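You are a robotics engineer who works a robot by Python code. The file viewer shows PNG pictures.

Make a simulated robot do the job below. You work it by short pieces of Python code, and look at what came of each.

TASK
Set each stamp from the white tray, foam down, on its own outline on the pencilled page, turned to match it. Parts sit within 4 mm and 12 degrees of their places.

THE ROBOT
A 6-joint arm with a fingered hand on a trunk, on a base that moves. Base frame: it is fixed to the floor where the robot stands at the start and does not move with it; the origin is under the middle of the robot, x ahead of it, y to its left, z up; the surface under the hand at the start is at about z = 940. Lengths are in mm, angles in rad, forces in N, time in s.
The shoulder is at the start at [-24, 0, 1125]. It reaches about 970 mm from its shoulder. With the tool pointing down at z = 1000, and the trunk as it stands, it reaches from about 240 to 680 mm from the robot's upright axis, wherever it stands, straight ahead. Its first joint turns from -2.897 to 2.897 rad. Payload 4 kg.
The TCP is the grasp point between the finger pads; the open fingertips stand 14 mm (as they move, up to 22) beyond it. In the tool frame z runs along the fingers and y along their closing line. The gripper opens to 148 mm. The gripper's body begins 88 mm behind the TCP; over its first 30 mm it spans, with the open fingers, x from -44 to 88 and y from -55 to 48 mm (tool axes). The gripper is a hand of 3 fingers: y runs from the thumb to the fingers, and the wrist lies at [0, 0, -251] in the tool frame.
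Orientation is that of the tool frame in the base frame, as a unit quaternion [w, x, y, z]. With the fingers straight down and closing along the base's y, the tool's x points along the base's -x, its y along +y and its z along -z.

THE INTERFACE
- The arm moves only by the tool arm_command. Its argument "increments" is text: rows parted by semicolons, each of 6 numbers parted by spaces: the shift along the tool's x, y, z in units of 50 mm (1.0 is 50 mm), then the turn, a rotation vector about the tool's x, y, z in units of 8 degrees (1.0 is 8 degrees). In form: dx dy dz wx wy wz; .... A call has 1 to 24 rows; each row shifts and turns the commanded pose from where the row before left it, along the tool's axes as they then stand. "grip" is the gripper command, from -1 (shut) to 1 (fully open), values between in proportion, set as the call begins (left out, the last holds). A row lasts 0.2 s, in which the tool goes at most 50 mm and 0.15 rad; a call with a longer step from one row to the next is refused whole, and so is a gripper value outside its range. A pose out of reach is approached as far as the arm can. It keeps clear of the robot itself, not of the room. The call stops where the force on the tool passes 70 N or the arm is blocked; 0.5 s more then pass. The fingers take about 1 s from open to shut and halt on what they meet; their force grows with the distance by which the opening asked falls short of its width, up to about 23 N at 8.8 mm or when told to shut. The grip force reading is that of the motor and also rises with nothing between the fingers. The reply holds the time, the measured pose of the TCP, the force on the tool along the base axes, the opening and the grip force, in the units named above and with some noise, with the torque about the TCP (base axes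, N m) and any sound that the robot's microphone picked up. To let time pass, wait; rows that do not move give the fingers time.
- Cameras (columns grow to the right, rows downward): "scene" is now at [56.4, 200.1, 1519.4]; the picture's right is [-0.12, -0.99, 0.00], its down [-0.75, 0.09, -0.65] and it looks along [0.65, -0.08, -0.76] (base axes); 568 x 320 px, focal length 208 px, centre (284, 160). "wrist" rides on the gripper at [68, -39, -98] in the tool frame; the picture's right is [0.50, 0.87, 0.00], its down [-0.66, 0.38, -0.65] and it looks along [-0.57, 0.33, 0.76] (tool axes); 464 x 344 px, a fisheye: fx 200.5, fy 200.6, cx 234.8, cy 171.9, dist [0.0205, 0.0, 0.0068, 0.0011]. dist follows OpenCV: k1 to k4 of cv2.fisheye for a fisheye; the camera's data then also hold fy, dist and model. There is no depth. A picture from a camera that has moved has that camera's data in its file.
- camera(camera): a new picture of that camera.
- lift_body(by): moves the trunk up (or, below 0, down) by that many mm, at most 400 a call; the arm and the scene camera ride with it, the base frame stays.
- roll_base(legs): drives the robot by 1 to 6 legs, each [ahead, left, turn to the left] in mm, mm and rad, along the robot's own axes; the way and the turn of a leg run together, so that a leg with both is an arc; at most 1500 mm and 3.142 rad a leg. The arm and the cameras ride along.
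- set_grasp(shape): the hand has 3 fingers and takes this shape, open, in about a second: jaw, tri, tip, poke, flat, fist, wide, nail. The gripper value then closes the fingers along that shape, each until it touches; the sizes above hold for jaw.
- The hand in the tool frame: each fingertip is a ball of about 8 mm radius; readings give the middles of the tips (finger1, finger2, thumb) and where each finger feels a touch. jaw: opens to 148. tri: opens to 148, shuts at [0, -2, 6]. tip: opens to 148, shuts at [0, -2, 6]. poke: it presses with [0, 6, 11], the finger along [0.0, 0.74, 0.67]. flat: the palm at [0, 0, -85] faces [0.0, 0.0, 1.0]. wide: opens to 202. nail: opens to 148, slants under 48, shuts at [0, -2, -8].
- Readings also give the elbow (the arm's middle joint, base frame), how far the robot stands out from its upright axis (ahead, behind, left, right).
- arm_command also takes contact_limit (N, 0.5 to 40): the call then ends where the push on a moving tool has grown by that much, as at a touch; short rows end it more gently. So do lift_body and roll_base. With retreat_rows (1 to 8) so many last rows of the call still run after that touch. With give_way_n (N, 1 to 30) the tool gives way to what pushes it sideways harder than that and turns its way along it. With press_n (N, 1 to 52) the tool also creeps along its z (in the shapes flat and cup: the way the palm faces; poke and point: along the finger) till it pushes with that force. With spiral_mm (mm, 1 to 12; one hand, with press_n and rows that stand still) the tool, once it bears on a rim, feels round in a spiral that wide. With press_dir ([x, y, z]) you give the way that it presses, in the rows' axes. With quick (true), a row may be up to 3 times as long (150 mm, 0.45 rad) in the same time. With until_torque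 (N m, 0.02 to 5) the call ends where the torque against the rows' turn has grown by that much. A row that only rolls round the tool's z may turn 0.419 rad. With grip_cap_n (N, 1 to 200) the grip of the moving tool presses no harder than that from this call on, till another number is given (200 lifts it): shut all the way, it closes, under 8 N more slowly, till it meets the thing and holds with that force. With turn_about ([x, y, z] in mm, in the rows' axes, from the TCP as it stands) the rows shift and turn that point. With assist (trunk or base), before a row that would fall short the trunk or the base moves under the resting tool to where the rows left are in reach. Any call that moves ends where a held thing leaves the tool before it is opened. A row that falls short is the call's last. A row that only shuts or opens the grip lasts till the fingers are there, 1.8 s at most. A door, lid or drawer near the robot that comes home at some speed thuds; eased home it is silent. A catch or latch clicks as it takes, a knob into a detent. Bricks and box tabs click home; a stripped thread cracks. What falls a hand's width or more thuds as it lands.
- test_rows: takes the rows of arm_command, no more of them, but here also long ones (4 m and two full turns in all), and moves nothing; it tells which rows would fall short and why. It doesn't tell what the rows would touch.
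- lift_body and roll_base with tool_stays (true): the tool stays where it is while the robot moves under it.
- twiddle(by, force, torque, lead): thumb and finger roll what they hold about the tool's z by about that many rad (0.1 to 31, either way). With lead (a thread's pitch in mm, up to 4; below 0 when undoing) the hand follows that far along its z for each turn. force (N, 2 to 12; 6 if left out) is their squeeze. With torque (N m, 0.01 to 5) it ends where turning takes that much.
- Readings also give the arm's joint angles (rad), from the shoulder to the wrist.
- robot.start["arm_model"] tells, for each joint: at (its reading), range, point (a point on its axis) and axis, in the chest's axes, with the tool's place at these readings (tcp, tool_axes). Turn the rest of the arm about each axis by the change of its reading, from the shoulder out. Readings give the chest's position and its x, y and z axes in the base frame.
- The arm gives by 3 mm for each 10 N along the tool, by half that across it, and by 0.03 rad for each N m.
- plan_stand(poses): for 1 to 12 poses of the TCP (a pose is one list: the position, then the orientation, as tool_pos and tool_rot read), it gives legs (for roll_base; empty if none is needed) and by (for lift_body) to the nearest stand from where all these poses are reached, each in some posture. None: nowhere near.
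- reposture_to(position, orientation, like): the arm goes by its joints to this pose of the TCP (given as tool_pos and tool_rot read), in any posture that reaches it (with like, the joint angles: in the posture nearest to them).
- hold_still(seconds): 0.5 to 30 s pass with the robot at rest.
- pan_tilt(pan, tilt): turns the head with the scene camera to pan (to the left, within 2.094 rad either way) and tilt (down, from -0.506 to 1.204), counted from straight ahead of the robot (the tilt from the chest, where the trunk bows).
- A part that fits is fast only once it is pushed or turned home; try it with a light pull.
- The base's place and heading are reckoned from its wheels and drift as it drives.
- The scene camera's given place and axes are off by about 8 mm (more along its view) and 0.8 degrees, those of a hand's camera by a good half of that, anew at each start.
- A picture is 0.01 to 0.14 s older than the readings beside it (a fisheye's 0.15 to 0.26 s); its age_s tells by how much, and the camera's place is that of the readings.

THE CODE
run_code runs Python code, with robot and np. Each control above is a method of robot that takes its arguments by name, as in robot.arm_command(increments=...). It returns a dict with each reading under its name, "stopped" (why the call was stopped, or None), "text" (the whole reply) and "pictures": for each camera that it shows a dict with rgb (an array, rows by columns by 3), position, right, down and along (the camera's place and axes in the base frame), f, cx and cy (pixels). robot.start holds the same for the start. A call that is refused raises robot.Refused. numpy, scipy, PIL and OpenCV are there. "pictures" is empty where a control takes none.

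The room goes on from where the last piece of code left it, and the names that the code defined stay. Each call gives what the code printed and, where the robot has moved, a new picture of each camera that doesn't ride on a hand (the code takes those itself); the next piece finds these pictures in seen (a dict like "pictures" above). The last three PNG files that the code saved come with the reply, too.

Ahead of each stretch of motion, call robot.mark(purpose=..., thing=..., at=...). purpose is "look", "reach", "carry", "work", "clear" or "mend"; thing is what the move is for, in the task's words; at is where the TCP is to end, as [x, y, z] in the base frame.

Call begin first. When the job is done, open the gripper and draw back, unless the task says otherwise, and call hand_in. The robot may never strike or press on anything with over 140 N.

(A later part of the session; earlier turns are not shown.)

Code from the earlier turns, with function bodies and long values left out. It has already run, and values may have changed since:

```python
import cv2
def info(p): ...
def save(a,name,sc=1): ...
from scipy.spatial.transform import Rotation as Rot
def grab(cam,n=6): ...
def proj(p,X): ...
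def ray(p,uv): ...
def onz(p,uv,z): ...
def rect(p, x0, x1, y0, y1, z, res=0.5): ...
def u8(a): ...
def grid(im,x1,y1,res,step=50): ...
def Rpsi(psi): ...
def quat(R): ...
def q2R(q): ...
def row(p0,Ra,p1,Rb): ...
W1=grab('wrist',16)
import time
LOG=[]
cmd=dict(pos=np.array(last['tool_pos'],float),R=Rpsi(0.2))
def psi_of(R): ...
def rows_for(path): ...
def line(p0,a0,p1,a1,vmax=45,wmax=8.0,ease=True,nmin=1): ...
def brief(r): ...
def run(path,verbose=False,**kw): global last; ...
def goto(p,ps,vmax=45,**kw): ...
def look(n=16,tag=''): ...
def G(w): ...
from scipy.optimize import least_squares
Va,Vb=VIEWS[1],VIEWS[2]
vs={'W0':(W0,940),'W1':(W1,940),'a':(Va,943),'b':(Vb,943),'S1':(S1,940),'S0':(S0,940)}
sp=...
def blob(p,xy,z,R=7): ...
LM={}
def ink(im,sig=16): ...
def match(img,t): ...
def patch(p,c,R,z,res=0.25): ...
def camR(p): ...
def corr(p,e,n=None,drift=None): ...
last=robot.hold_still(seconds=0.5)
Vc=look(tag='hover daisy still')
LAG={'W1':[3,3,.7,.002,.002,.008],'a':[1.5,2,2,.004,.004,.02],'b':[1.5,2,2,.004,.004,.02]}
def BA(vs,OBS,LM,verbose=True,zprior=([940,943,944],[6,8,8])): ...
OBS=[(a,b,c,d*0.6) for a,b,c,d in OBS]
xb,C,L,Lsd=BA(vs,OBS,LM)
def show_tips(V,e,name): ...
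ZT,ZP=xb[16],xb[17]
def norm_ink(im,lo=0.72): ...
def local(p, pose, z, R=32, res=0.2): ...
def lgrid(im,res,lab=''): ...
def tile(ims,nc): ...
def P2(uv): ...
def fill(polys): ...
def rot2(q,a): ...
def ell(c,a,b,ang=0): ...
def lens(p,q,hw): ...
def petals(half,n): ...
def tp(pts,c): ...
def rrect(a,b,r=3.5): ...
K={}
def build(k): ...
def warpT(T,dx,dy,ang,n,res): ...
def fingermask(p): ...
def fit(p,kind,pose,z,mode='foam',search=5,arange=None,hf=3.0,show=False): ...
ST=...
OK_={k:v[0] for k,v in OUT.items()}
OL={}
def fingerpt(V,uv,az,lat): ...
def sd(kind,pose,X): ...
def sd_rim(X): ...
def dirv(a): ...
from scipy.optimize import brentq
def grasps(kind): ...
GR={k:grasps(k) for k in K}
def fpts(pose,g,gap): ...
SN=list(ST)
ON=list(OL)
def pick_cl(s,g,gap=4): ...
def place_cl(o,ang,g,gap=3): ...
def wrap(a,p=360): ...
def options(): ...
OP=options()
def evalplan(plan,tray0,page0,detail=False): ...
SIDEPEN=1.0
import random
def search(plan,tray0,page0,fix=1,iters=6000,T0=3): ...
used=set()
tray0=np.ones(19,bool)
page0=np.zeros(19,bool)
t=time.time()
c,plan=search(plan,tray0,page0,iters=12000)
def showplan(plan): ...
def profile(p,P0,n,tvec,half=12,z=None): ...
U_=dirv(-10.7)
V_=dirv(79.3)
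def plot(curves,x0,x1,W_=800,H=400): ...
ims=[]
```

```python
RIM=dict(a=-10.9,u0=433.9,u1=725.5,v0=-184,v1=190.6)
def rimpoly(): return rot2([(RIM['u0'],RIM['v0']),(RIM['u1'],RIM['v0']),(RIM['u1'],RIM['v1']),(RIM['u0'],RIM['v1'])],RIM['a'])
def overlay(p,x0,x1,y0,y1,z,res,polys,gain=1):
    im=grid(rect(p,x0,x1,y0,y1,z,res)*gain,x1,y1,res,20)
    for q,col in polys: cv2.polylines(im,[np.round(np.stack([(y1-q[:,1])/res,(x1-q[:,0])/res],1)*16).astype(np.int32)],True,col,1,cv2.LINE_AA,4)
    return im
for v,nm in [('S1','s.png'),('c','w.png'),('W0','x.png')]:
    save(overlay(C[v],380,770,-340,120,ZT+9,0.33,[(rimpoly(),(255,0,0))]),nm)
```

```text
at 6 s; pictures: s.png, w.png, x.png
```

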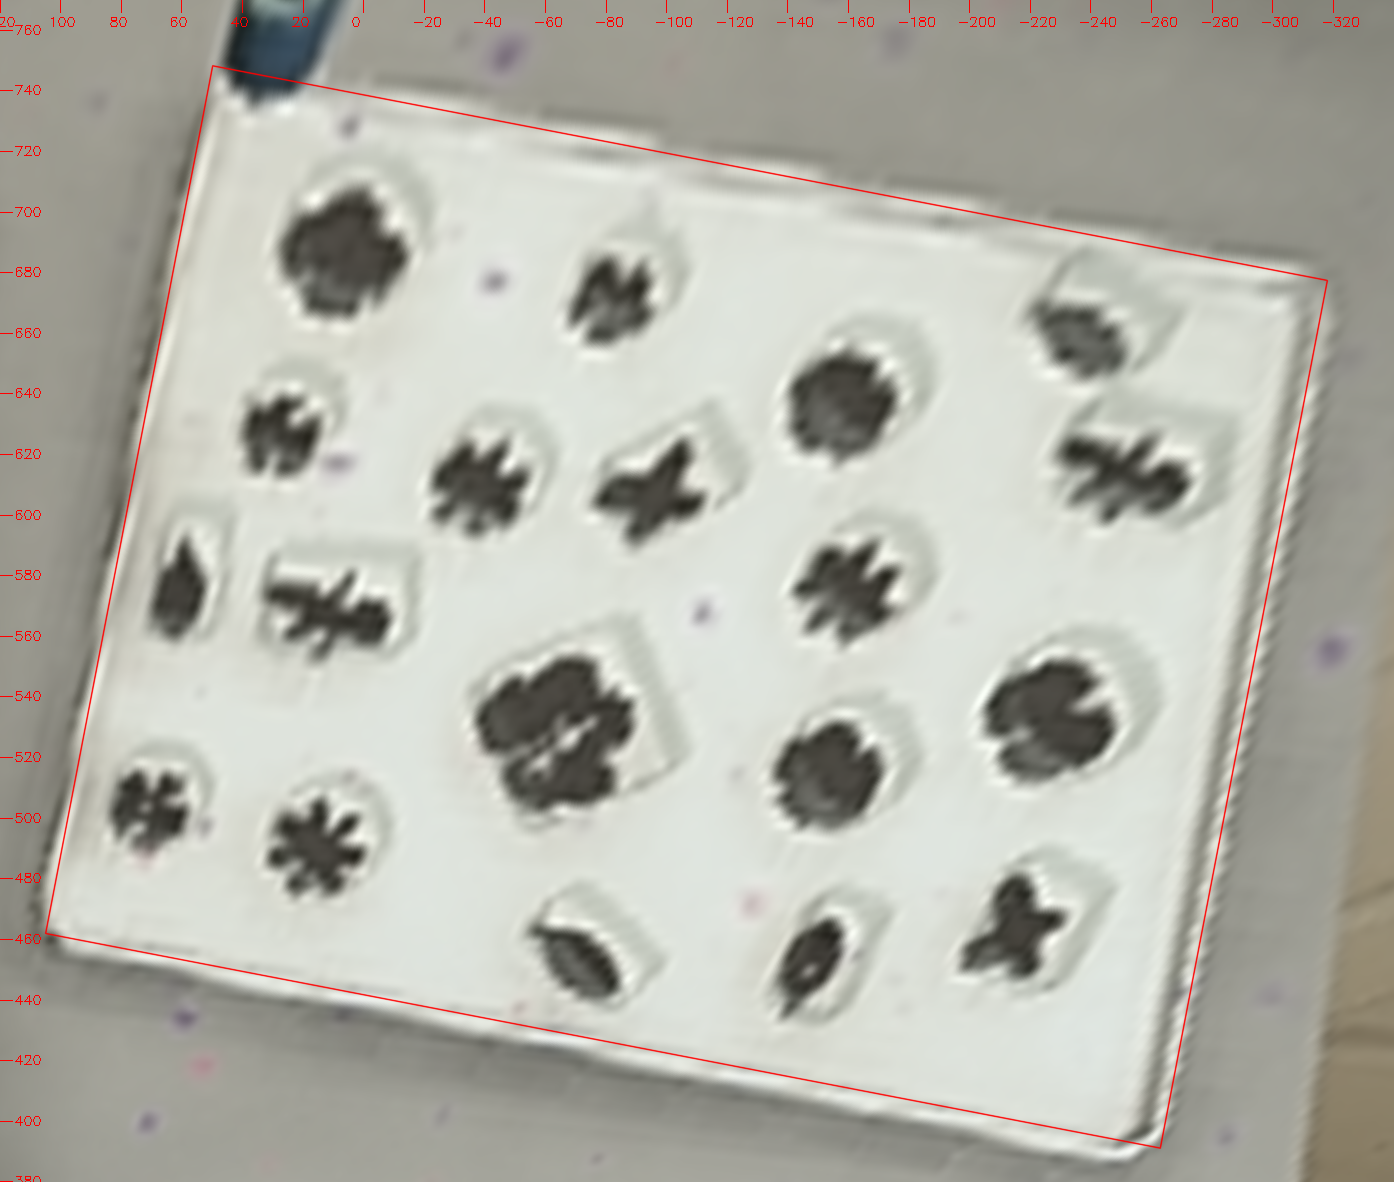

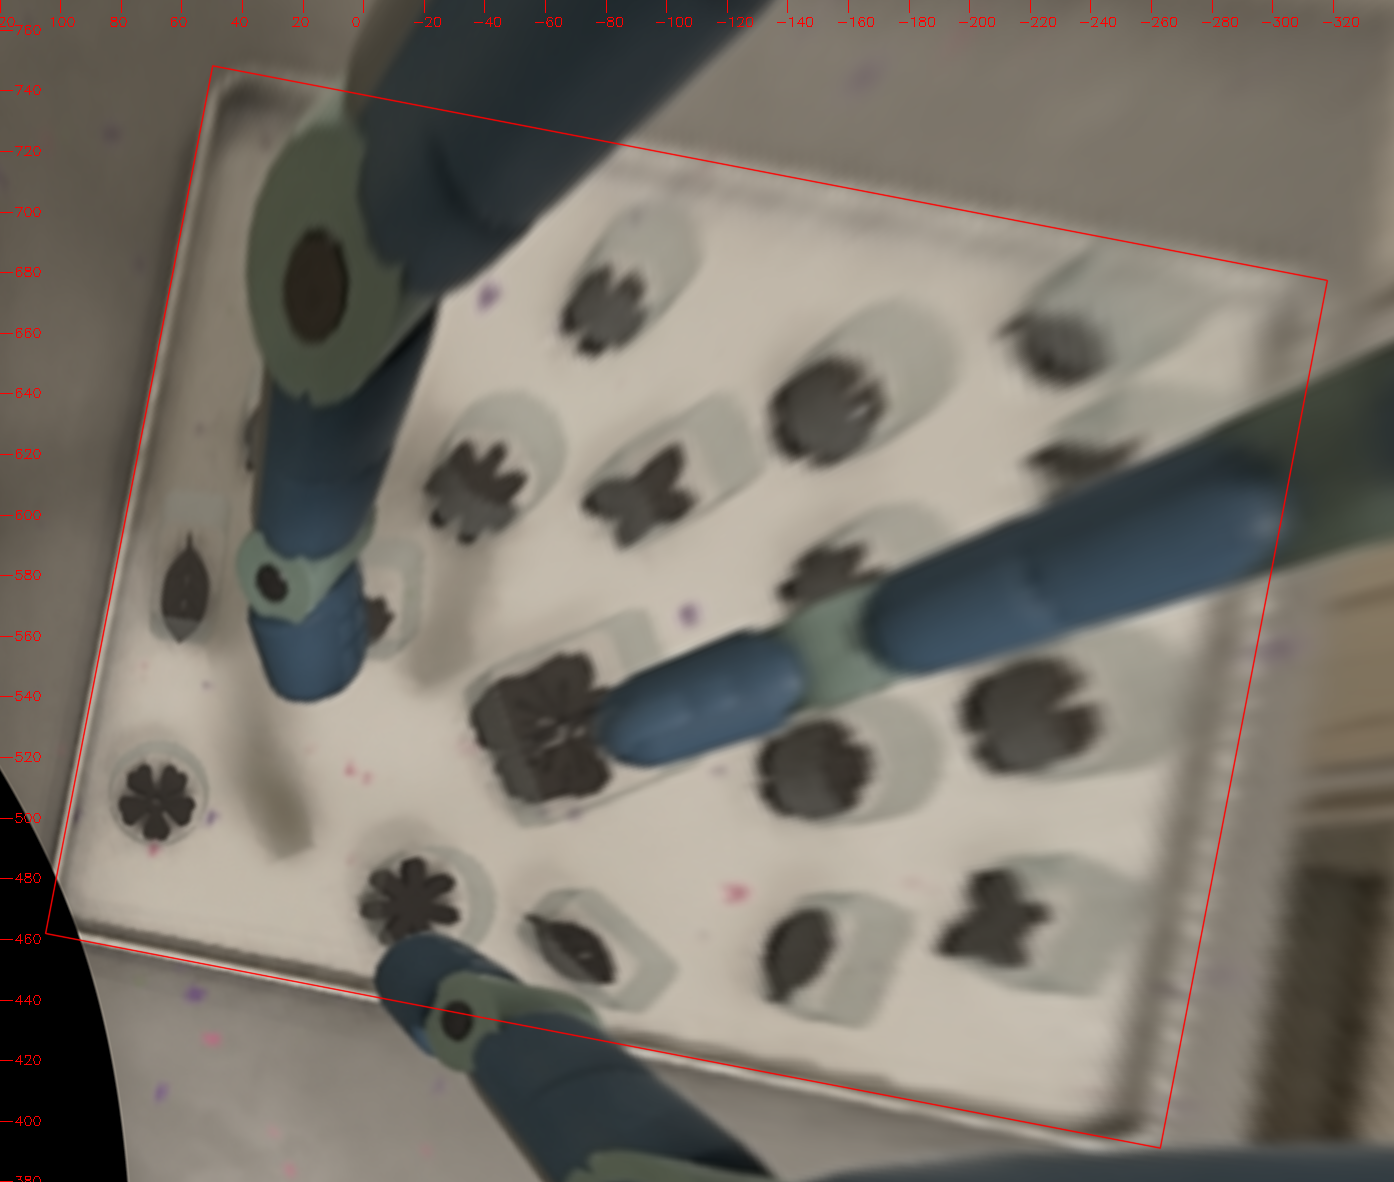

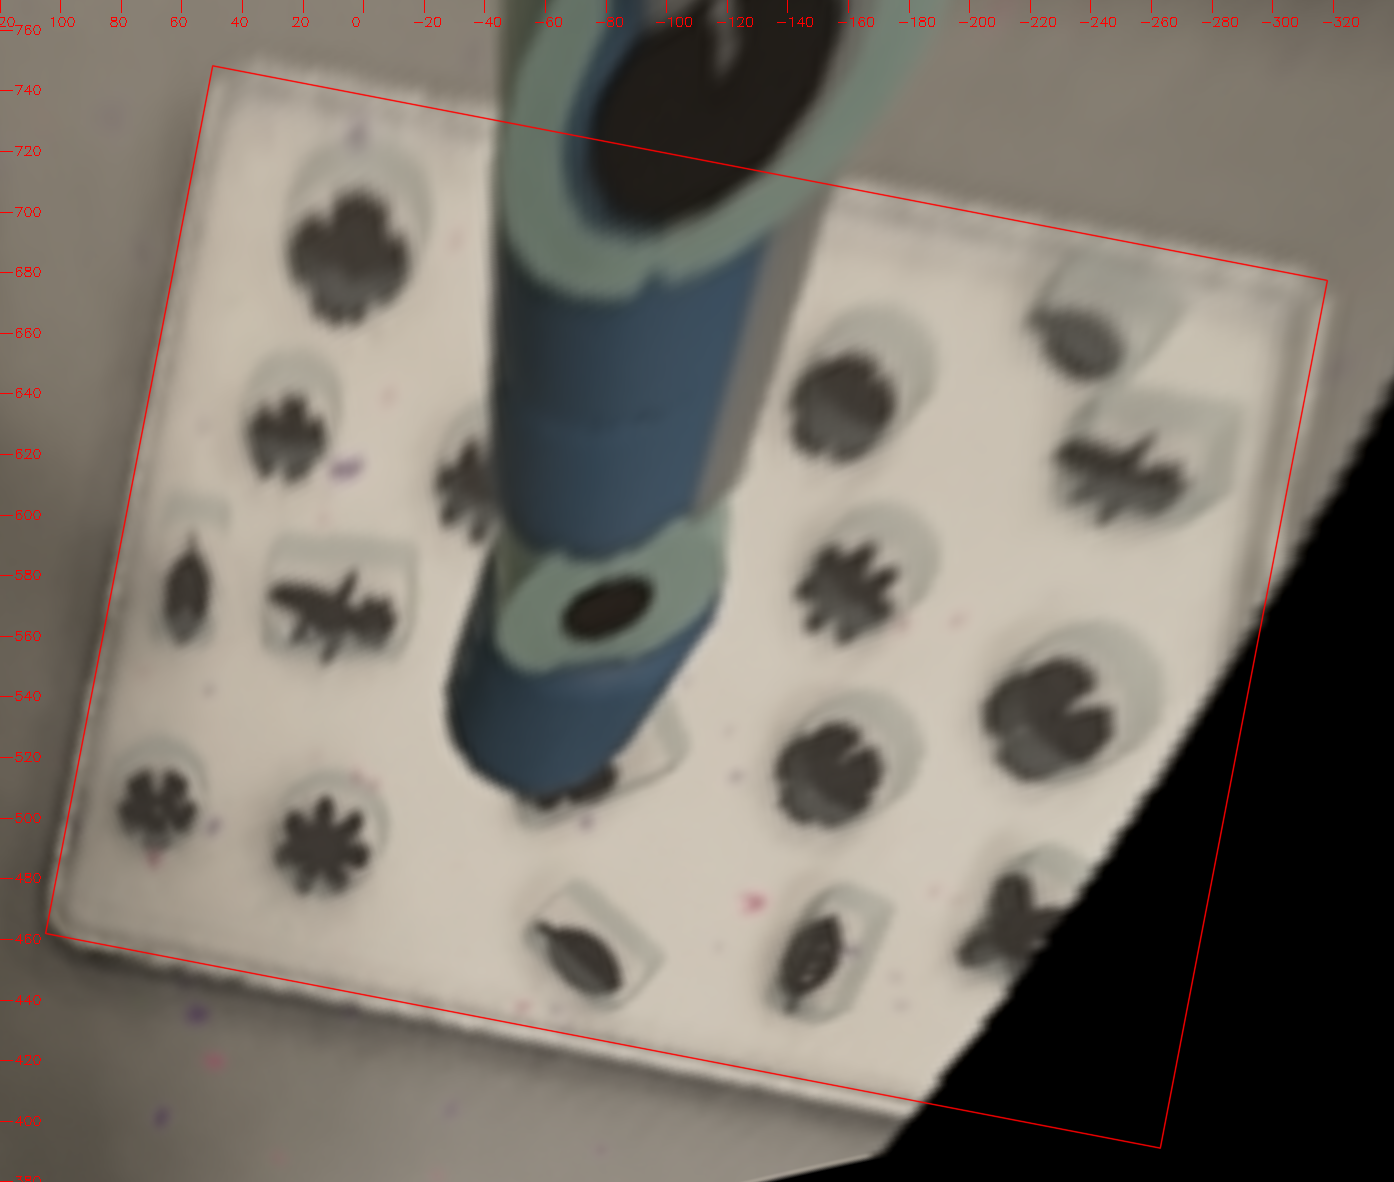

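```python
RIM=dict(a=-11.4,u0=432.8,u1=725.5,v0=-176.5,v1=195.1)
def sd_rim(X):
    q=rot2(X,-RIM['a']); return np.minimum(np.minimum(q[...,0]-RIM['u0'],RIM['u1']-q[...,0]),np.minimum(q[...,1]-RIM['v0'],RIM['v1']-q[...,1]))
def pick_cl(s,g,gap=4):
    X,rr=fpts(ST[s],g,gap)
    return np.array([(sd(t[:-1],ST[t],X)-rr).min() if t!=s else (sd_rim(X[:3])-8.8).min()+2 for t in SN])
GR={k:grasps(k) for k in K}
for phi in (90,270):
    GR['leaf'].append(dict(phi=phi,c=dirv(phi)*5.0,r=(20.6+8)/0.866-0.3,type='wide'))
def options():
    OP={}
    for s in SN:
        kd=s[:-1]; pc=[pick_cl(s,g) for g in GR[kd]]
        for o in ON:
            if OK_[o]!=kd: continue
            n=K[kd]['n']; ds=[wrap(OL[o][2]-ST[s][2]+360/n*i) for i in range(n)]
            if n>1: ds=[d for d in ds if -60<d<100]
            rows=[(gi,d,pc[gi],place_cl(o,ST[s][2]+d,g)) for gi,g in enumerate(GR[kd]) for d in ds]
            OP[s,o]=dict(gi=np.array([r[0] for r in rows]),d=np.array([r[1] for r in rows]),pc=np.array([r[2] for r in rows]),qc=np.array([r[3] for r in rows]),pen=np.array([{'side':1,'wide':4}.get(GR[kd][r[0]]['type'],0) for r in rows]))
    return OP
OP=options()
for s in ['leafA','leafB','leafC','leafD']: print(s,[(g['type'],g['phi'],round(pick_cl(s,g)[SN.index(s)]-2,1)) for g in GR['leaf']])
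res_=[search(plan,tray0,page0,iters=10000,T0=6) for i in range(2)]
for c,p in res_: print(c); showplan(p)
plan=min(res_)[1]
```

```text
leafA [('end', 0, np.float64(-7.2)), ('side', 90, np.float64(-8.6)), ('end', 180, np.float64(-8.8)), ('side', 270, np.float64(-8.7)), ('wide', 90, np.float64(-26.9)), ('wide', 270, np.float64(-2.4))]
leafB [('end', 0, np.float64(-2.1)), ('side', 90, np.float64(0.7)), ('end', 180, np.float64(4.4)), ('side', 270, np.float64(-8.9)), ('wide', 90, np.float64(-15.5)), ('wide', 270, np.float64(-5.7))]
leafC [('end', 0, np.float64(1.8)), ('side', 90, np.float64(13.4)), ('end', 180, np.float64(22.1)), ('side', 270, np.float64(4.5)), ('wide', 90, np.float64(5.5)), ('wide', 270, np.float64(-0.3))]
leafD [('end', 0, np.float64(-1.8)), ('side', 90, np.float64(-12.8)), ('end', 180, np.float64(-7.4)), ('side', 270, np.float64(-5.1)), ('wide', 90, np.float64(-8.9)), ('wide', 270, np.float64(-21.9))]
120.85710661832593
daisyC 11 o 105 turn 4 pick 7.9 place 99.0
smallB 12 o 90 turn 38 pick 4.2 place 8.4
smallC 19 o 105 turn 34 pick 6.6 place 82.4
flyB 16 end 270 turn 108 pick 7.8 place 10.5
sprigA 14 end 0 turn -168 pick 10.8 place 7.5
leafA 8 wide 270 turn 50 pick -0.4 place 11.7
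roseA 13 o 40 turn 50 pick 9.9 place 7.4
leafB 4 end 180 turn 34 pick 6.4 place 46.2
daisyB 5 o 0 turn 49 pick 15.8 place 11.2
smallA 1 o 90 turn 9 pick 10.1 place 9.7
daisyA 2 o 80 turn 56 pick 12.9 place 0.6
roseB 18 o 10 turn 65 pick 20.4 place 9.4
sprigB 3 end 180 turn -179 pick 8.0 place 20.9
flyA 7 end 270 turn -92 pick 9.7 place 1.4
bigA 10 end 180 turn -10 pick 54.7 place 4.6
leafD 9 end 0 turn -19 pick 0.2 place 0.9
cloverB 6 o 30 turn 26 pick 13.7 place -1.7
cloverA 17 o 30 turn 51 pick 9.5 place 6.1
leafC 15 end 180 turn -67 pick 24.1 place 3.9
110.58700219458606
daisyC 11 o 105 turn 4 pick 7.9 place 99.0
smallC 19 o 105 turn 34 pick 6.6 place 82.4
smallA 12 o 95 turn 5 pick 10.3 place 10.8
flyB 16 end 270 turn 108 pick 7.8 place 10.5
leafB 9 end 180 turn -14 pick 6.4 place 35.4
sprigA 14 side 90 turn -168 pick 4.4 place 15.4
leafA 8 wide 270 turn 50 pick -0.4 place 4.0
roseA 13 o 40 turn 50 pick 9.9 place 7.4
flyA 7 end 270 turn -92 pick 6.5 place 1.4
bigA 10 end 90 turn -10 pick 19.1 place 4.8
daisyB 5 o 25 turn -3 pick 13.0 place 13.5
roseB 18 o 10 turn 65 pick 22.2 place 9.4
cloverA 17 o 30 turn 51 pick 7.8 place 6.1
smallB 1 o 90 turn 42 pick 11.9 place 9.7
daisyA 2 o 80 turn 56 pick 77.6 place 0.6
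sprigB 3 end 180 turn -179 pick 8.0 place 8.9
leafC 15 end 180 turn -67 pick 24.1 place 3.9
cloverB 6 o 30 turn 26 pick 13.7 place -1.7
leafD 4 end 0 turn 30 pick 0.2 place 8.2
at 6 s; pictures: none, as the robot has not moved
```

```python
def run(path,verbose=False,still=0,gain=0.5,**kw):
    global last
    path=list(path)+[path[-1]]*still
    r=robot.arm_command(increments=rows_for(path),**kw)
    cmd['pos']=np.array(path[-1][0],float);cmd['psi']=path[-1][1];cmd['R']=Rpsi(cmd['psi'])
    last=r; LOG.append((dict(cmd),{k:v for k,v in r.items() if k!='pictures'}))
    brief(r)
    if verbose: print(r['text'])
    if r['stopped']: gain=1
    cmd['pos']=cmd['pos']+gain*(np.array(r['tool_pos'])-cmd['pos'])
    dR=Rot.from_matrix(q2R(r['tool_rot'])@cmd['R'].T).as_rotvec(); cmd['R']=Rot.from_rotvec(dR*[0.3,0.3,gain*0.8 if gain<1 else 1]*(gain>0)).as_matrix()@cmd['R']
    cmd['psi']+=wrap(psi_of(cmd['R'])-cmd['psi'])
    return r
def brief(r):
    R=q2R(r['tool_rot']); tilt=np.degrees(np.arcsin(R[:2,2])); tp_=np.array(r['fingertips'])
    print('t',r['time_s'],'pos',r['tool_pos'],'psi %.1f'%psi_of(R),'tilt',tilt.round(2),'err',(np.array(r['tool_pos'])-cmd['pos']).round(1),'F',r.get('mean force',r['ft_force']),'w',r['width'],'gf',r['grasp_force'],'tip r',np.hypot(tp_[:,0],tp_[:,1]).round(1),'z',tp_[:,2],'J7',r['joint angles'][-1],'stop',r['stopped'], {k:r[k] for k in r if k not in robot.start and k not in('pictures','mean force') and not k.startswith('joints allow')})
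cmd['pos']=np.array([495.6,8.0,1015.5]); cmd['psi']=-100.45; cmd['R']=Rpsi(-100.45)
robot.mark(purpose='reach',thing='daisy stamp in the white tray',at=[472,-20,968])
r=goto([472,-19.6,997],-50,grip=G(47),still=2)
V=look(tag='hover daisyC'); EW=xb[:6].copy()
f=fit(corr(V,EW),'daisy',ST['daisyC'],ZT,show='daisyC'); print(f['pose'],f['sc'],f['vis'])
save(u8(V['rgb']),'s.png',3); save(f['im'],'w.png',2)
```

```text
t 8.2 pos [470.6, -20.3, 997.2] psi -50.1 tilt [-0.11  0.3 ] err [-1.4 -0.7  0.2] F [0.25, -0.24, 0.5] w 46.0 gf 0.1 tip r [31.1 30.5 31.8] z [6.3 5.4 6. ] J7 -1.073 stop None {}
[472.0168 -19.4666  -3.4819] 0.8800878523423117 1.0
at 8 s; pictures: scene, s.png, w.png
```

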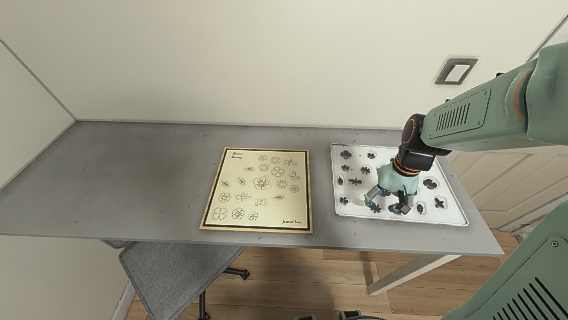

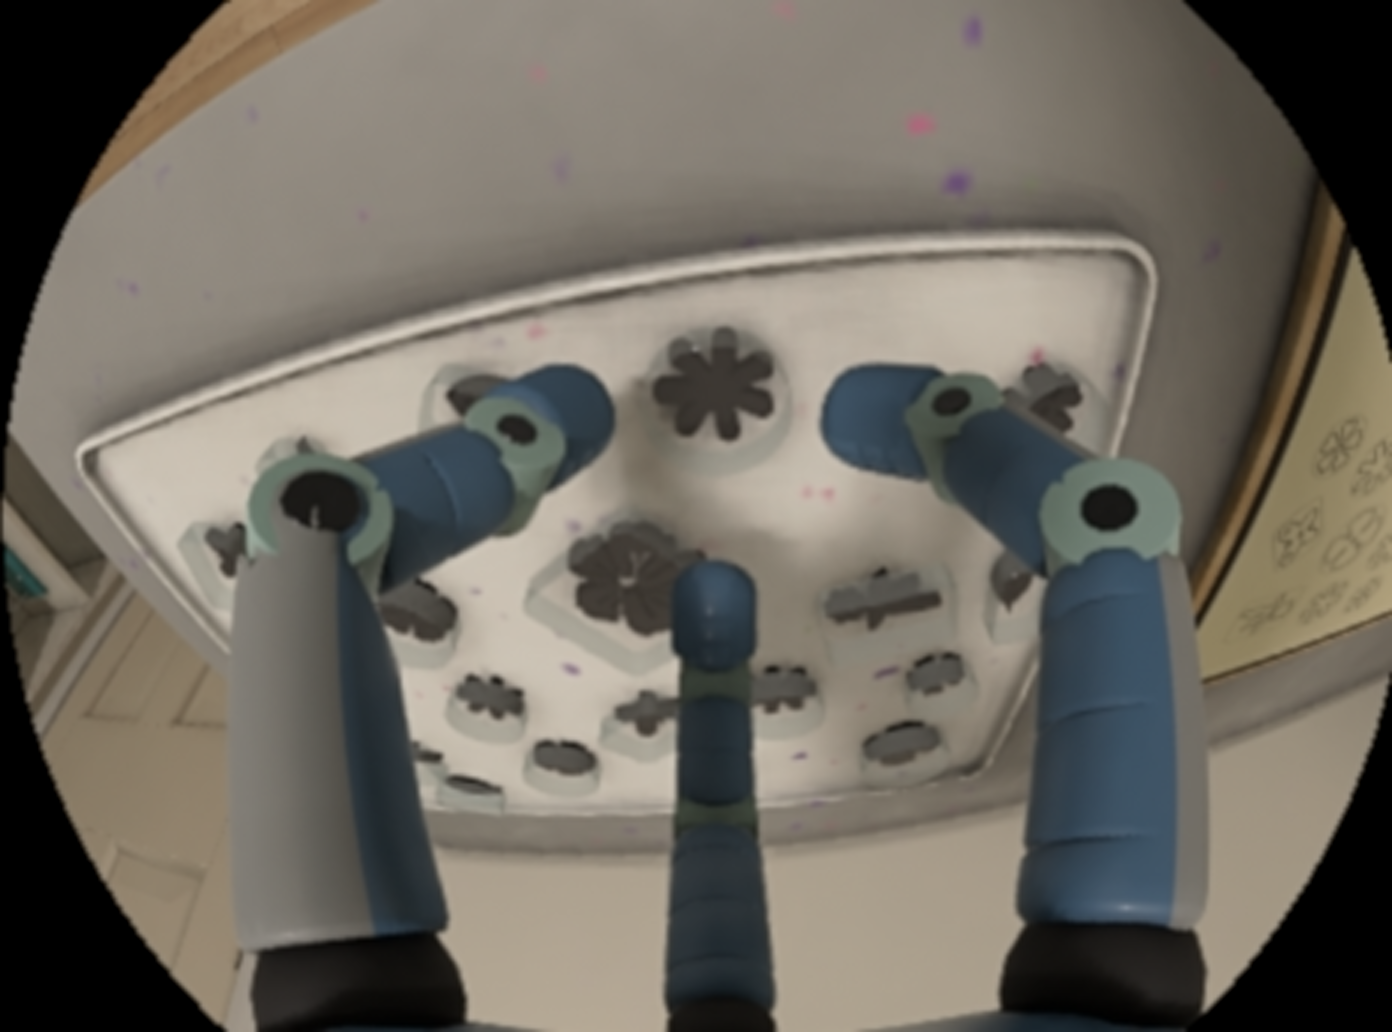

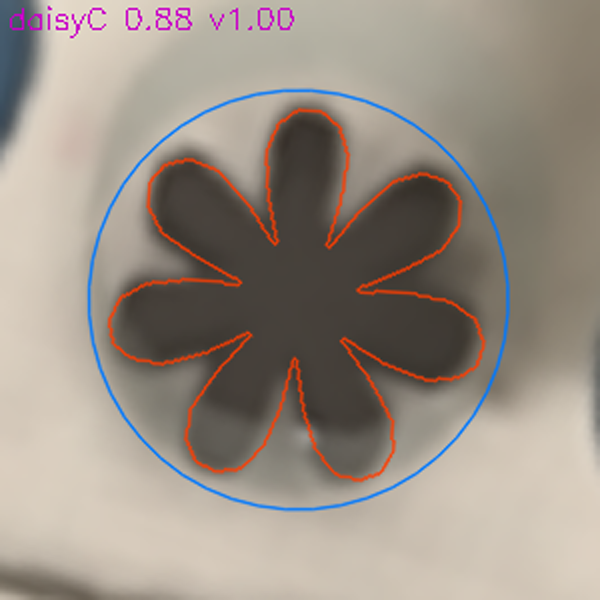

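```python
def BA(vs,OBS,LM,verbose=False,zprior=([940,943,944],[6,8,8]),x_init=None):
    vn=list(vs); ln=[k for k in LM if sum(o[1]==k for o in OBS)>=2]; obs=[o for o in OBS if o[1] in ln]
    nv=len(vn)
    x0=np.concatenate([xb[:18],np.zeros(6*nv),np.concatenate([LM[k][1] for k in ln])])
    pl={'table':(15,0),'tray':(16,0),'page':(17,0),'foam':(16,1.5)}
    PS=np.array([LAG.get(v,[.4,.4,.4,.0015,.0015,.0015]) for v in vn])
    base={v:(camR(vs[v][0]),vs[v][0]['position']) for v in vn}
    def cams(x):
        return {v:corr(vs[v][0],x[6:12] if v[0]=='S' else x[:6],x[18+6*i:24+6*i],x[12:15] if v in('W0','S0') else None) for i,v in enumerate(vn)}
    byv={v:[o for o in obs if o[0]==v] for v in vn}
    A={v:(np.array([ln.index(o[1]) for o in byv[v]]),np.array([pl[LM[o[1]][0]][0] for o in byv[v]]),np.array([pl[LM[o[1]][0]][1] for o in byv[v]]),np.array([o[2] for o in byv[v]]),np.array([o[3] for o in byv[v]])) for v in vn if byv[v]}
    def f(x):
        C=cams(x); L=x[18+6*nv:].reshape(-1,2); res=[]
        for v,(li,zi,dz,uv,sg) in A.items():
            e=(proj(C[v],np.column_stack([L[li],x[zi]+dz]))-uv)/sg[:,None]
            e=e/np.sqrt(np.sqrt(1+(e**2).sum(1,keepdims=True)/4))
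            res.append(e.ravel())
        res+=[x[:3]/3,x[3:6]/0.006,x[6:9]/6,x[9:12]/0.011,x[12:15]/[8,8,0.01],(x[15:18]-zprior[0])/zprior[1],(x[18:18+6*nv].reshape(-1,6)/PS).ravel()]
        return np.concatenate(res)
    s=least_squares(f,x0,x_scale='jac',max_nfev=15); x=s.x; sd_=np.sqrt(np.diag(np.linalg.inv(s.jac.T@s.jac)))
    print('cost %.0f'%(2*s.cost),len(s.fun)-len(x)); print('wrist',x[:6],sd_[:6]); print('scene',x[6:12]); print('z',x[15:18],sd_[15:18])
    C=cams(x); L=dict(zip(ln,x[18+6*nv:].reshape(-1,2)))
    for i,v in enumerate(vn):
        if v not in A: continue
        li,zi,dz,uv,sg=A[v]; e=proj(C[v],np.column_stack([x[18+6*nv:].reshape(-1,2)[li],x[zi]+dz]))-uv
        if verbose: print(v,len(e),'rms %.2f'%np.sqrt((e**2).mean()),'max %.2f'%np.abs(e).max(),x[18+6*i:24+6*i])
    return x,C,L,dict(zip(ln,sd_[18+6*nv:].reshape(-1,2)))
INTRAY=set(ST); DONE={}
def inview(p,X,m=12):
    uv=proj(p,X); 
    if not(m<uv[0]<p['rgb'].shape[1]-m and m<uv[1]<p['rgb'].shape[0]-m): return False
    d=np.array(X)-p['position']
    return d@p['along']>0.2*np.linalg.norm(d) and fingermask(p)[int(uv[1]),int(uv[0])]==0
ANG={o:[] for o in OL}
def observe(name,V,p=None,stamps=True,maxtan=1.3,spots=True):
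    p=p or corr(V,xb[6:12] if name[0]=='S' else xb[:6]); vs[name]=(V,0); n0=len(OBS)
    def ok(X): d=np.array(X)-p['position']; return inview(p,X) and np.hypot(d[0],d[1])/-d[2]<maxtan
    if stamps:
      for s in INTRAY:
        if s=='daisyC' and name in('a','b','W1','W0','S1','S0'): continue
        if not ok([*ST[s][:2],ZT]): continue
        f=fit(p,s[:-1],ST[s],ZT,search=3,arange=8)
        if f['vis']>0.93 and f['sc']>0.85: OBS.append((name,s,proj(p,[*f['pose'][:2],ZT+1.5]),0.3)); LM.setdefault(s,['foam',ST[s][:2].copy()])
    for o in OL:
        if o in DONE or not ok([*OL[o][:2],ZP]): continue
        f=fit(p,OK_[o],OL[o],ZP,'ink',search=4,arange=10)
        if f['vis']>0.85 and f['sc']>0.55:
            OBS.append((name,'o%d'%o,proj(p,[*f['pose'][:2],ZP]),0.2 if f['sc']>0.7 else 0.3)); ANG[o].append((f['pose'][2],f['sc']**4/f['px']**2))
    if spots:
      for k in sp:
        z=xb[15] if LM[k][0]=='table' else ZT; X=[*L[k],z]
        if not ok(X) or min([sd(t[:-1],ST[t],L[k]) for t in INTRAY]+[99])<0: continue
        c=blob(p,L[k],z,R=6)
        if np.linalg.norm(c-L[k])<2.5: OBS.append((name,k,proj(p,[*c,z]),0.3))
    return len(OBS)-n0
OBS=[o for o in OBS if o[1][0]!='o']
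for o in OL: LM['o%d'%o]=['page',OL[o][:2].copy()]
for v in ['W0','W1','a','c','S1']: print(v,observe(v,vs[v][0],C[v],spots=False,maxtan=1.5))
print(observe('d',V))
def recal(verbose=False,zprior=([940,943,944],[6,8,8])):
    global xb,C,L,Lsd,ZT,ZP,EW
    xb,C,L,Lsd=BA(vs,OBS,LM,verbose,zprior); ZT,ZP=xb[16],xb[17]; EW=xb[:6].copy()
    for k,v in L.items():
        LM[k][1]=v.copy()
        if k in INTRAY: ST[k][:2]=v
        elif k[0]=='o':
            o=int(k[1:]); OL[o][:2]=v
            if ANG[o]: a=np.array(ANG[o]); OL[o][2]+=np.average(wrap(a[:,0]-OL[o][2],360/K[OK_[o]]['n']),weights=a[:,1])
t=time.time(); recal(True); print(time.time()-t, ST['daisyC'],OL[11],Lsd['daisyC'],Lsd['o11'])
```

```text
W0 31
W1 24
a 18
c 6
S1 32
5
cost 92 268
wrist [-1.9522 -0.8025  6.5147 -0.0025 -0.0013  0.0035] [0.6379 1.5532 1.7684 0.0015 0.0027 0.003 ]
scene [-1.6944 -2.5285 -0.656  -0.0072  0.0022 -0.0096]
z [947.006  951.5641 958.1932] [2.341  2.3461 2.3935]
W0 41 rms 0.12 max 0.66 [-0.0274  0.0339 -0.2406 -0.0004  0.0012  0.0003]
W1 33 rms 0.09 max 0.31 [-0.4379 -2.2718  0.8436  0.0008 -0.0001  0.0021]
a 30 rms 0.08 max 0.20 [ 0.3358  1.4157  2.59   -0.0005 -0.0019  0.0222]
b 10 rms 0.05 max 0.10 [-0.3754  0.0079  0.5241  0.001   0.0063  0.012 ]
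S1 43 rms 0.12 max 0.58 [-0.0221  0.0354  0.0522  0.0001 -0.      0.0005]
S0 8 rms 0.06 max 0.11 [ 0.0296 -0.0286 -0.0426 -0.0002  0.0002 -0.0004]
c 16 rms 0.16 max 0.52 [-0.0749 -0.0118 -0.2769 -0.0012 -0.0005 -0.0002]
d 4 rms 0.09 max 0.21 [ 0.1054 -0.0455  0.0199  0.0002 -0.0001 -0.0006]
Traceback (most recent call last):
  File "code25", line 69, in <module>
    t=time.time(); recal(True); print(time.time()-t, ST['daisyC'],OL[11],Lsd['daisyC'],Lsd['o11'])
                                                                         ~~~^^^^^^^^^^
KeyError: 'daisyC'
at 8 s; pictures: none, as the robot has not moved
```

```python
ST['daisyC']=np.array([472.0,-19.5,-3.5])
c=[472.3,-19.3]
path=[([*c,z],-50) for z in [992,987,982,977,973,971,969.5,968,966.5,965,963.5,962,960.5,959,957.5,956,954.5,953]]
r=run(path,contact_limit=2.5,verbose=True)
V=look(tag='touch tray'); save(u8(V['rgb']),'s.png',3)
```

```text
t 11.8 pos [472.4, -19.4, 959.2] psi -50.1 tilt [-0.06  0.15] err [ 0.1 -0.1  6.2] F [-0.6, -1.3, 1.8] w 46.6 gf 0.1 tip r [30.  30.5 31.8] z [5.9 5.4 6. ] J7 -1.077 stop stopped in row 16: the force on the tool changed by as much as was asked; the commanded pose now lies on the row's line, as far along as the tool got {'touch': [None, [-25.7, 15.4, 15.1], None], 'stopped in row 16': "the force on the tool changed by as much as was asked; the commanded pose now lies on the row's line, as far along as the tool got"}
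time_s: 11.8
tool_pos: [472.4, -19.4, 959.2]
tool_rot: [-0.001, 0.423, 0.906, 0.001]
ft_force: [-0.6, -1.3, 1.8]
ft_torque: [0.04, 0.01, 0.04]
width: 46.6
grasp_force: 0.1
shape: jaw
fingertips: [[25.9, 15.2, 5.9], [-26.5, 15.0, 5.4], [0.2, -31.8, 6.0]]
touch: [-, [-25.7, 15.4, 15.1], -]
joint angles: [0.316, 0.154, 0.0, 2.265, 0.079, 0.599, -1.077]
elbow: [262.2, 58.6, 1474.8]
joints allow a turn about the tool's z of: [4.014, -1.92]
trunk travel left (down, up): [-275.0, 42.0]
robot x, y, heading: [149.1, 88.6, -0.001]
stands out: [393.0, 278.0, 343.0, 260.0]
chest position: [94.6, 90.1, 1128.7]
chest axes: [[0.9912, -0.0032, -0.1322], [0.0032, 1.0, 0.0], [0.1322, -0.0004, 0.9912]]
head pan, tilt: [-0.117, 0.857]
stopped in row 16: the force on the tool changed by as much as was asked; the commanded pose now lies on the row's line, as far along as the tool got
at 12 s; pictures: scene, s.png
```

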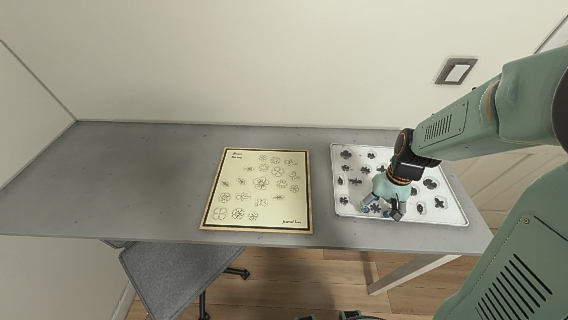

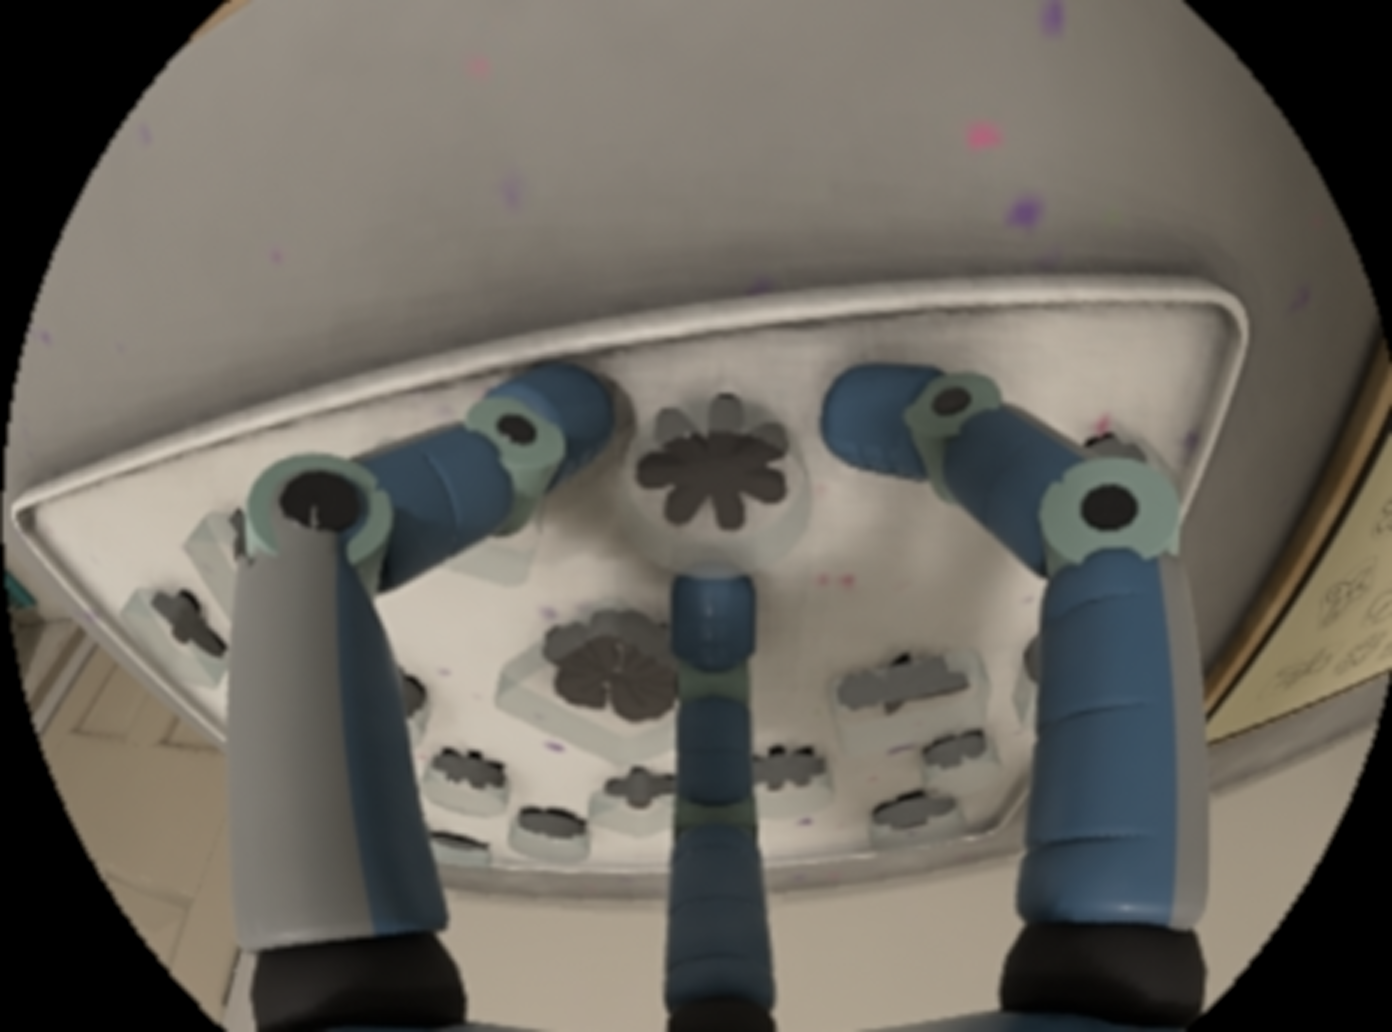

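```python
Ve=V; print(observe('e',Ve))
for v in ['c','d','e']:
    p=corr(vs[v][0],EW); f=fit(p,'daisy',ST['daisyC'],ZT,search=3,arange=8); print(v,f['pose'],f['vis'])
    if not any(o[0]==v and o[1]=='daisyC' for o in OBS): OBS.append((v,'daisyC',proj(p,[*f['pose'][:2],ZT+1.5]),0.3))
LM['daisyC']=['foam',ST['daisyC'][:2].copy()]
ZPR=([940,944.1,951],[6,0.3,8])
recal(True,ZPR); print(ST['daisyC'],OL[11],Lsd['daisyC'],Lsd['o11'])
show_tips(Ve,EW,'s.png'); show_tips(Vc,EW,'w.png')
```

```text
2
c [471.9932 -19.2926  -5.1761] 0.8086164043082021
d [471.9571 -19.4743  -3.6381] 1.0
e [471.2724 -19.3162  -4.0679] 0.9971594271511421
cost 103 274
wrist [-1.8749 -5.0206 11.1811 -0.0024 -0.0013  0.0033] [0.601  0.5739 0.7071 0.0014 0.0027 0.0029]
scene [-2.3169  1.4536  2.441  -0.0075  0.002  -0.0099]
z [939.7448 944.2254 950.9884] [0.4443 0.2977 0.6672]
W0 41 rms 0.13 max 0.66 [-0.0165  0.0693 -0.1242 -0.0002  0.001   0.0004]
W1 33 rms 0.09 max 0.31 [-0.1642 -1.6909  1.0022  0.001  -0.0002  0.0023]
a 30 rms 0.09 max 0.20 [ 0.479   1.6226  2.5554 -0.0004 -0.002   0.0225]
b 10 rms 0.05 max 0.10 [-0.3413  0.0322  0.199   0.0012  0.0062  0.0123]
S1 43 rms 0.12 max 0.56 [-0.0143  0.0739  0.0367  0.0003 -0.0002  0.0007]
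S0 8 rms 0.06 max 0.10 [ 0.0179 -0.0638 -0.0491 -0.0005  0.0003 -0.0006]
c 17 rms 0.17 max 0.54 [-0.0216  0.0068 -0.5627 -0.0008 -0.0005  0.    ]
d 5 rms 0.11 max 0.22 [ 0.078  -0.1647 -0.2838 -0.0002  0.0003 -0.0008]
e 2 rms 0.12 max 0.14 [-0.0505  0.0425  0.324   0.0001 -0.0001 -0.0001]
[472.1356 -19.546   -3.5   ] [586.0665 253.5245  -1.2619] [0.6173 0.5844] [1.169  1.0098]
at 12 s; pictures: s.png, w.png
```

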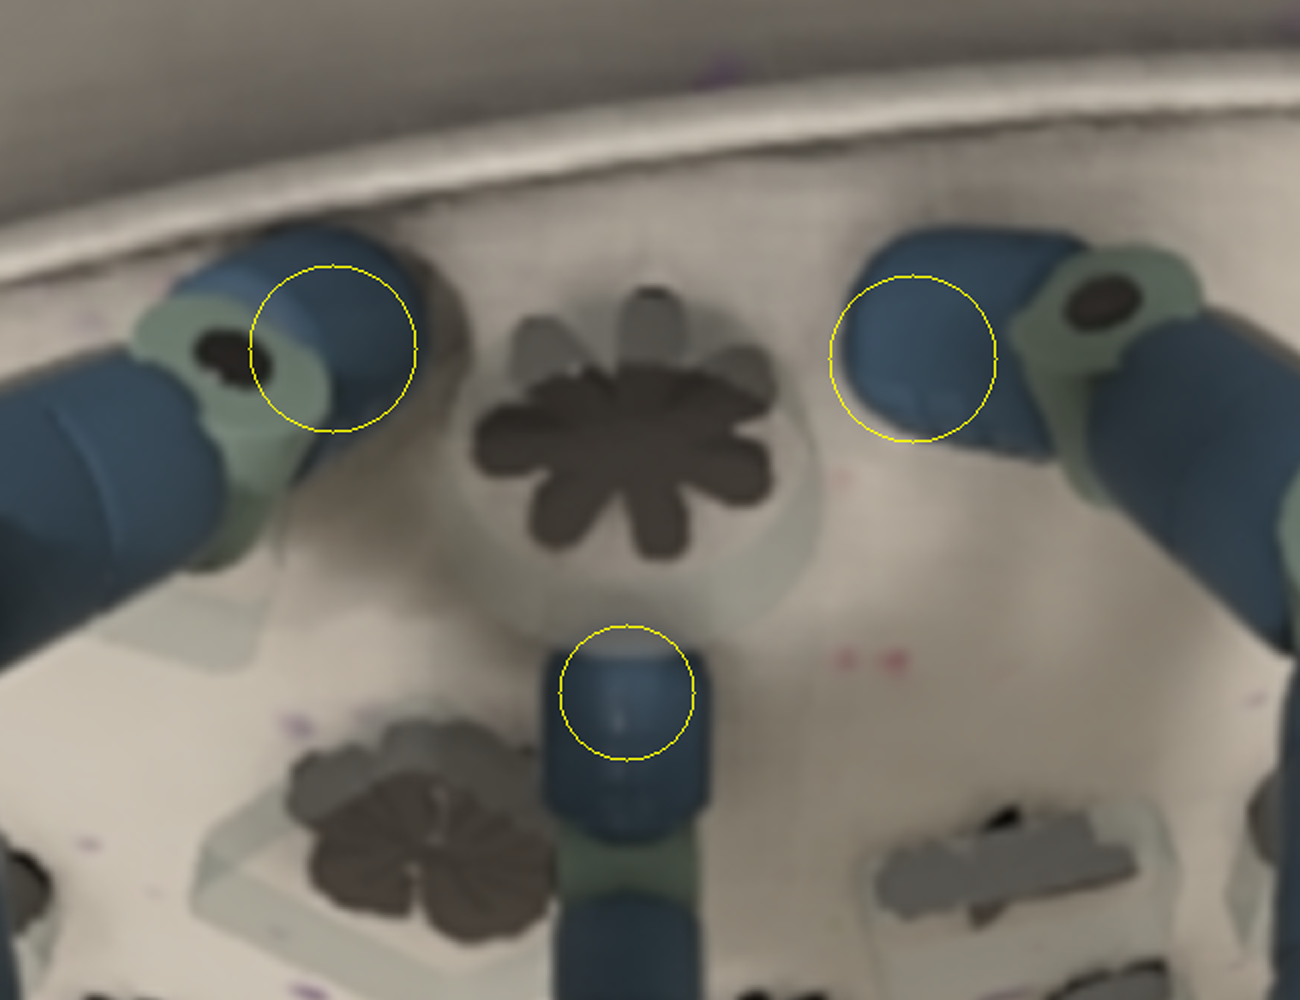

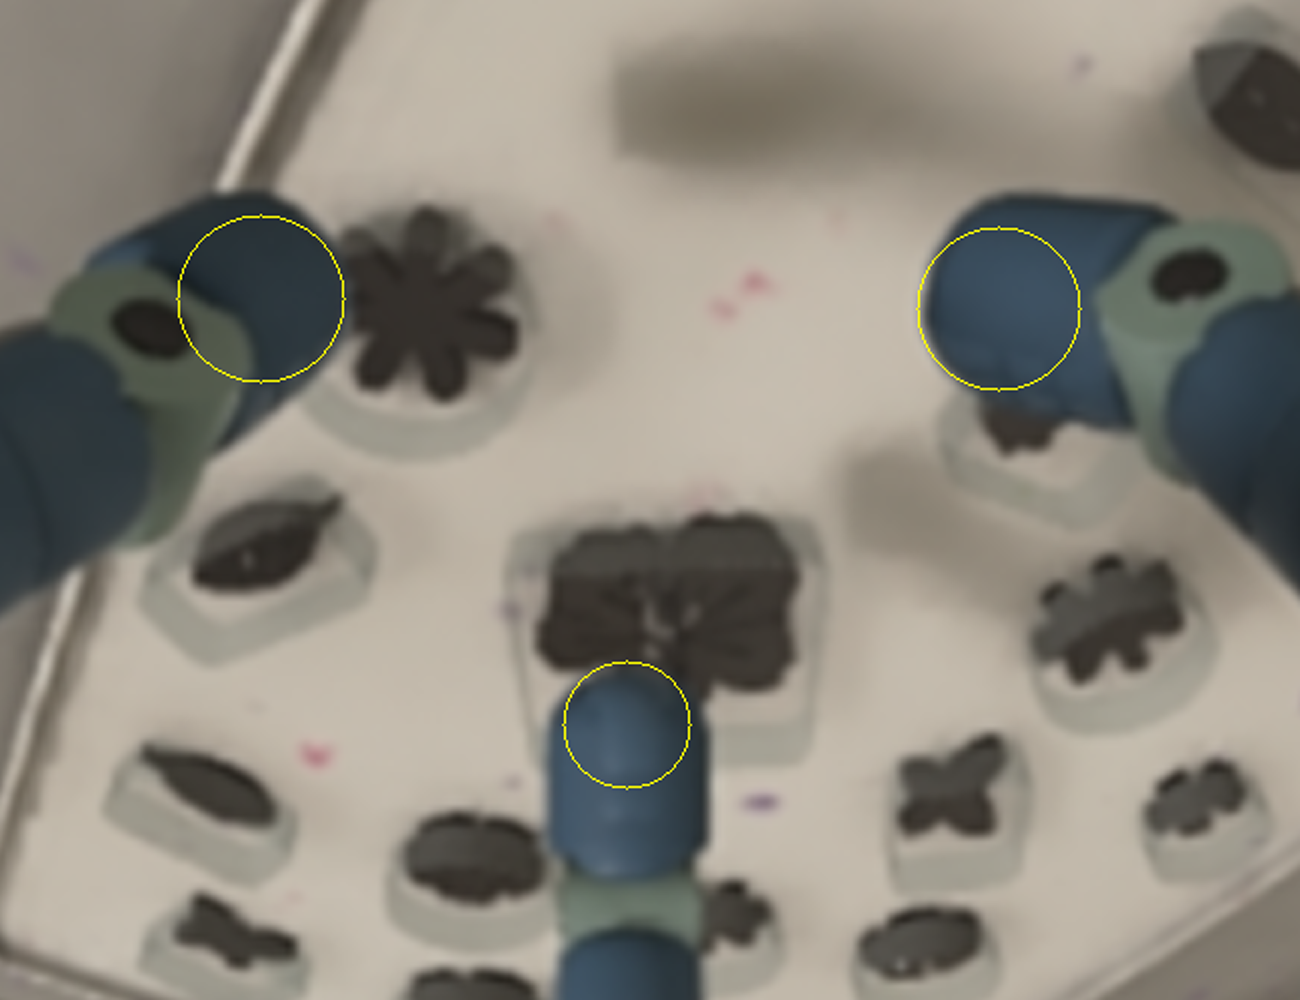

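```python
def draw_block(V,kind,pose,z0,h,p=None):
    p=p or corr(V,EW); im=cv2.resize(u8(V['rgb']*1.15),None,fx=6,fy=6,interpolation=cv2.INTER_CUBIC)
    for z,col in [(z0+3,(0,120,255)),(z0+h,(255,0,0))]:
        q=rot2(K[kind]['poly'],pose[2])+pose[:2]; uv=(proj(p,np.column_stack([q,np.full(len(q),z)]))+0.5)*6-0.5
        cv2.polylines(im,[np.round(uv*16).astype(np.int32)],True,col,1,cv2.LINE_AA,4)
    return im[600:1400,950:1900]
save(draw_block(Ve,'daisy',np.array([471.6,-19.4,0]),ZT,17),'s.png')
r=run([([472.2,-19.4,961.7],-50)])
r=run([(cmd['pos'].copy(),cmd['psi'])],still=2,grip=-1,grip_cap_n=6,verbose=True,gain=0)
V=look(tag='gripped daisyC'); save(draw_block(V,'daisy',np.array([472,-19.4,0]),ZT,17),'w.png')
f=fit(corr(V,EW),'daisy',ST['daisyC'],ZT,search=4,arange=15); print(f['pose'],f['sc'],f['vis'])
```

```text
t 12.4 pos [470.6, -18.2, 961.5] psi -50.1 tilt [-0.01  0.26] err [-1.6  1.2 -0.2] F [0.6, 0.5, 0.7] w 46.5 gf 0.0 tip r [31.5 31.2 31.8] z [6.2 6.1 6. ] J7 -1.075 stop None {}
t 13.5 pos [473.4, -19.8, 960.7] psi -50.1 tilt [-0.15 -0.31] err [ 2.  -1.  -0.9] F [0.16, -0.03, 0.46] w 33.5 gf 5.7 tip r [24.5 25.4 24.3] z [6.5 4.4 5.4] J7 -1.058 stop None {'touch': [[14.7, 9.8, 5.3], [-15.8, 9.9, 5.8], [-0.1, -18.1, 6.3]]}
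time_s: 13.5
tool_pos: [473.4, -19.8, 960.7]
tool_rot: [0.0, 0.423, 0.906, -0.003]
ft_force: [-0.5, 0.1, -0.5]
mean force: [0.16, -0.03, 0.46]
ft_torque: [0.0, -0.02, 0.0]
width: 33.5
grasp_force: 5.7
shape: jaw
fingertips: [[21.3, 12.2, 6.5], [-22.2, 12.3, 4.4], [-0.1, -24.3, 5.4]]
touch: [[14.7, 9.8, 5.3], [-15.8, 9.9, 5.8], [-0.1, -18.1, 6.3]]
joint angles: [0.311, 0.147, 0.0, 2.269, 0.061, 0.6, -1.058]
elbow: [259.1, 60.6, 1473.8]
joints allow a turn about the tool's z of: [4.014, -1.92]
trunk travel left (down, up): [-275.0, 42.0]
robot x, y, heading: [149.1, 88.6, -0.001]
stands out: [388.0, 278.0, 343.0, 260.0]
chest position: [94.7, 90.1, 1128.7]
chest axes: [[0.9912, -0.0032, -0.1323], [0.0032, 1.0, 0.0], [0.1323, -0.0004, 0.9912]]
head pan, tilt: [-0.117, 0.857]
[471.489  -21.0332  -4.0819] 0.8718111403597892 0.8451902623493264
at 13 s; pictures: scene, s.png, w.png
```

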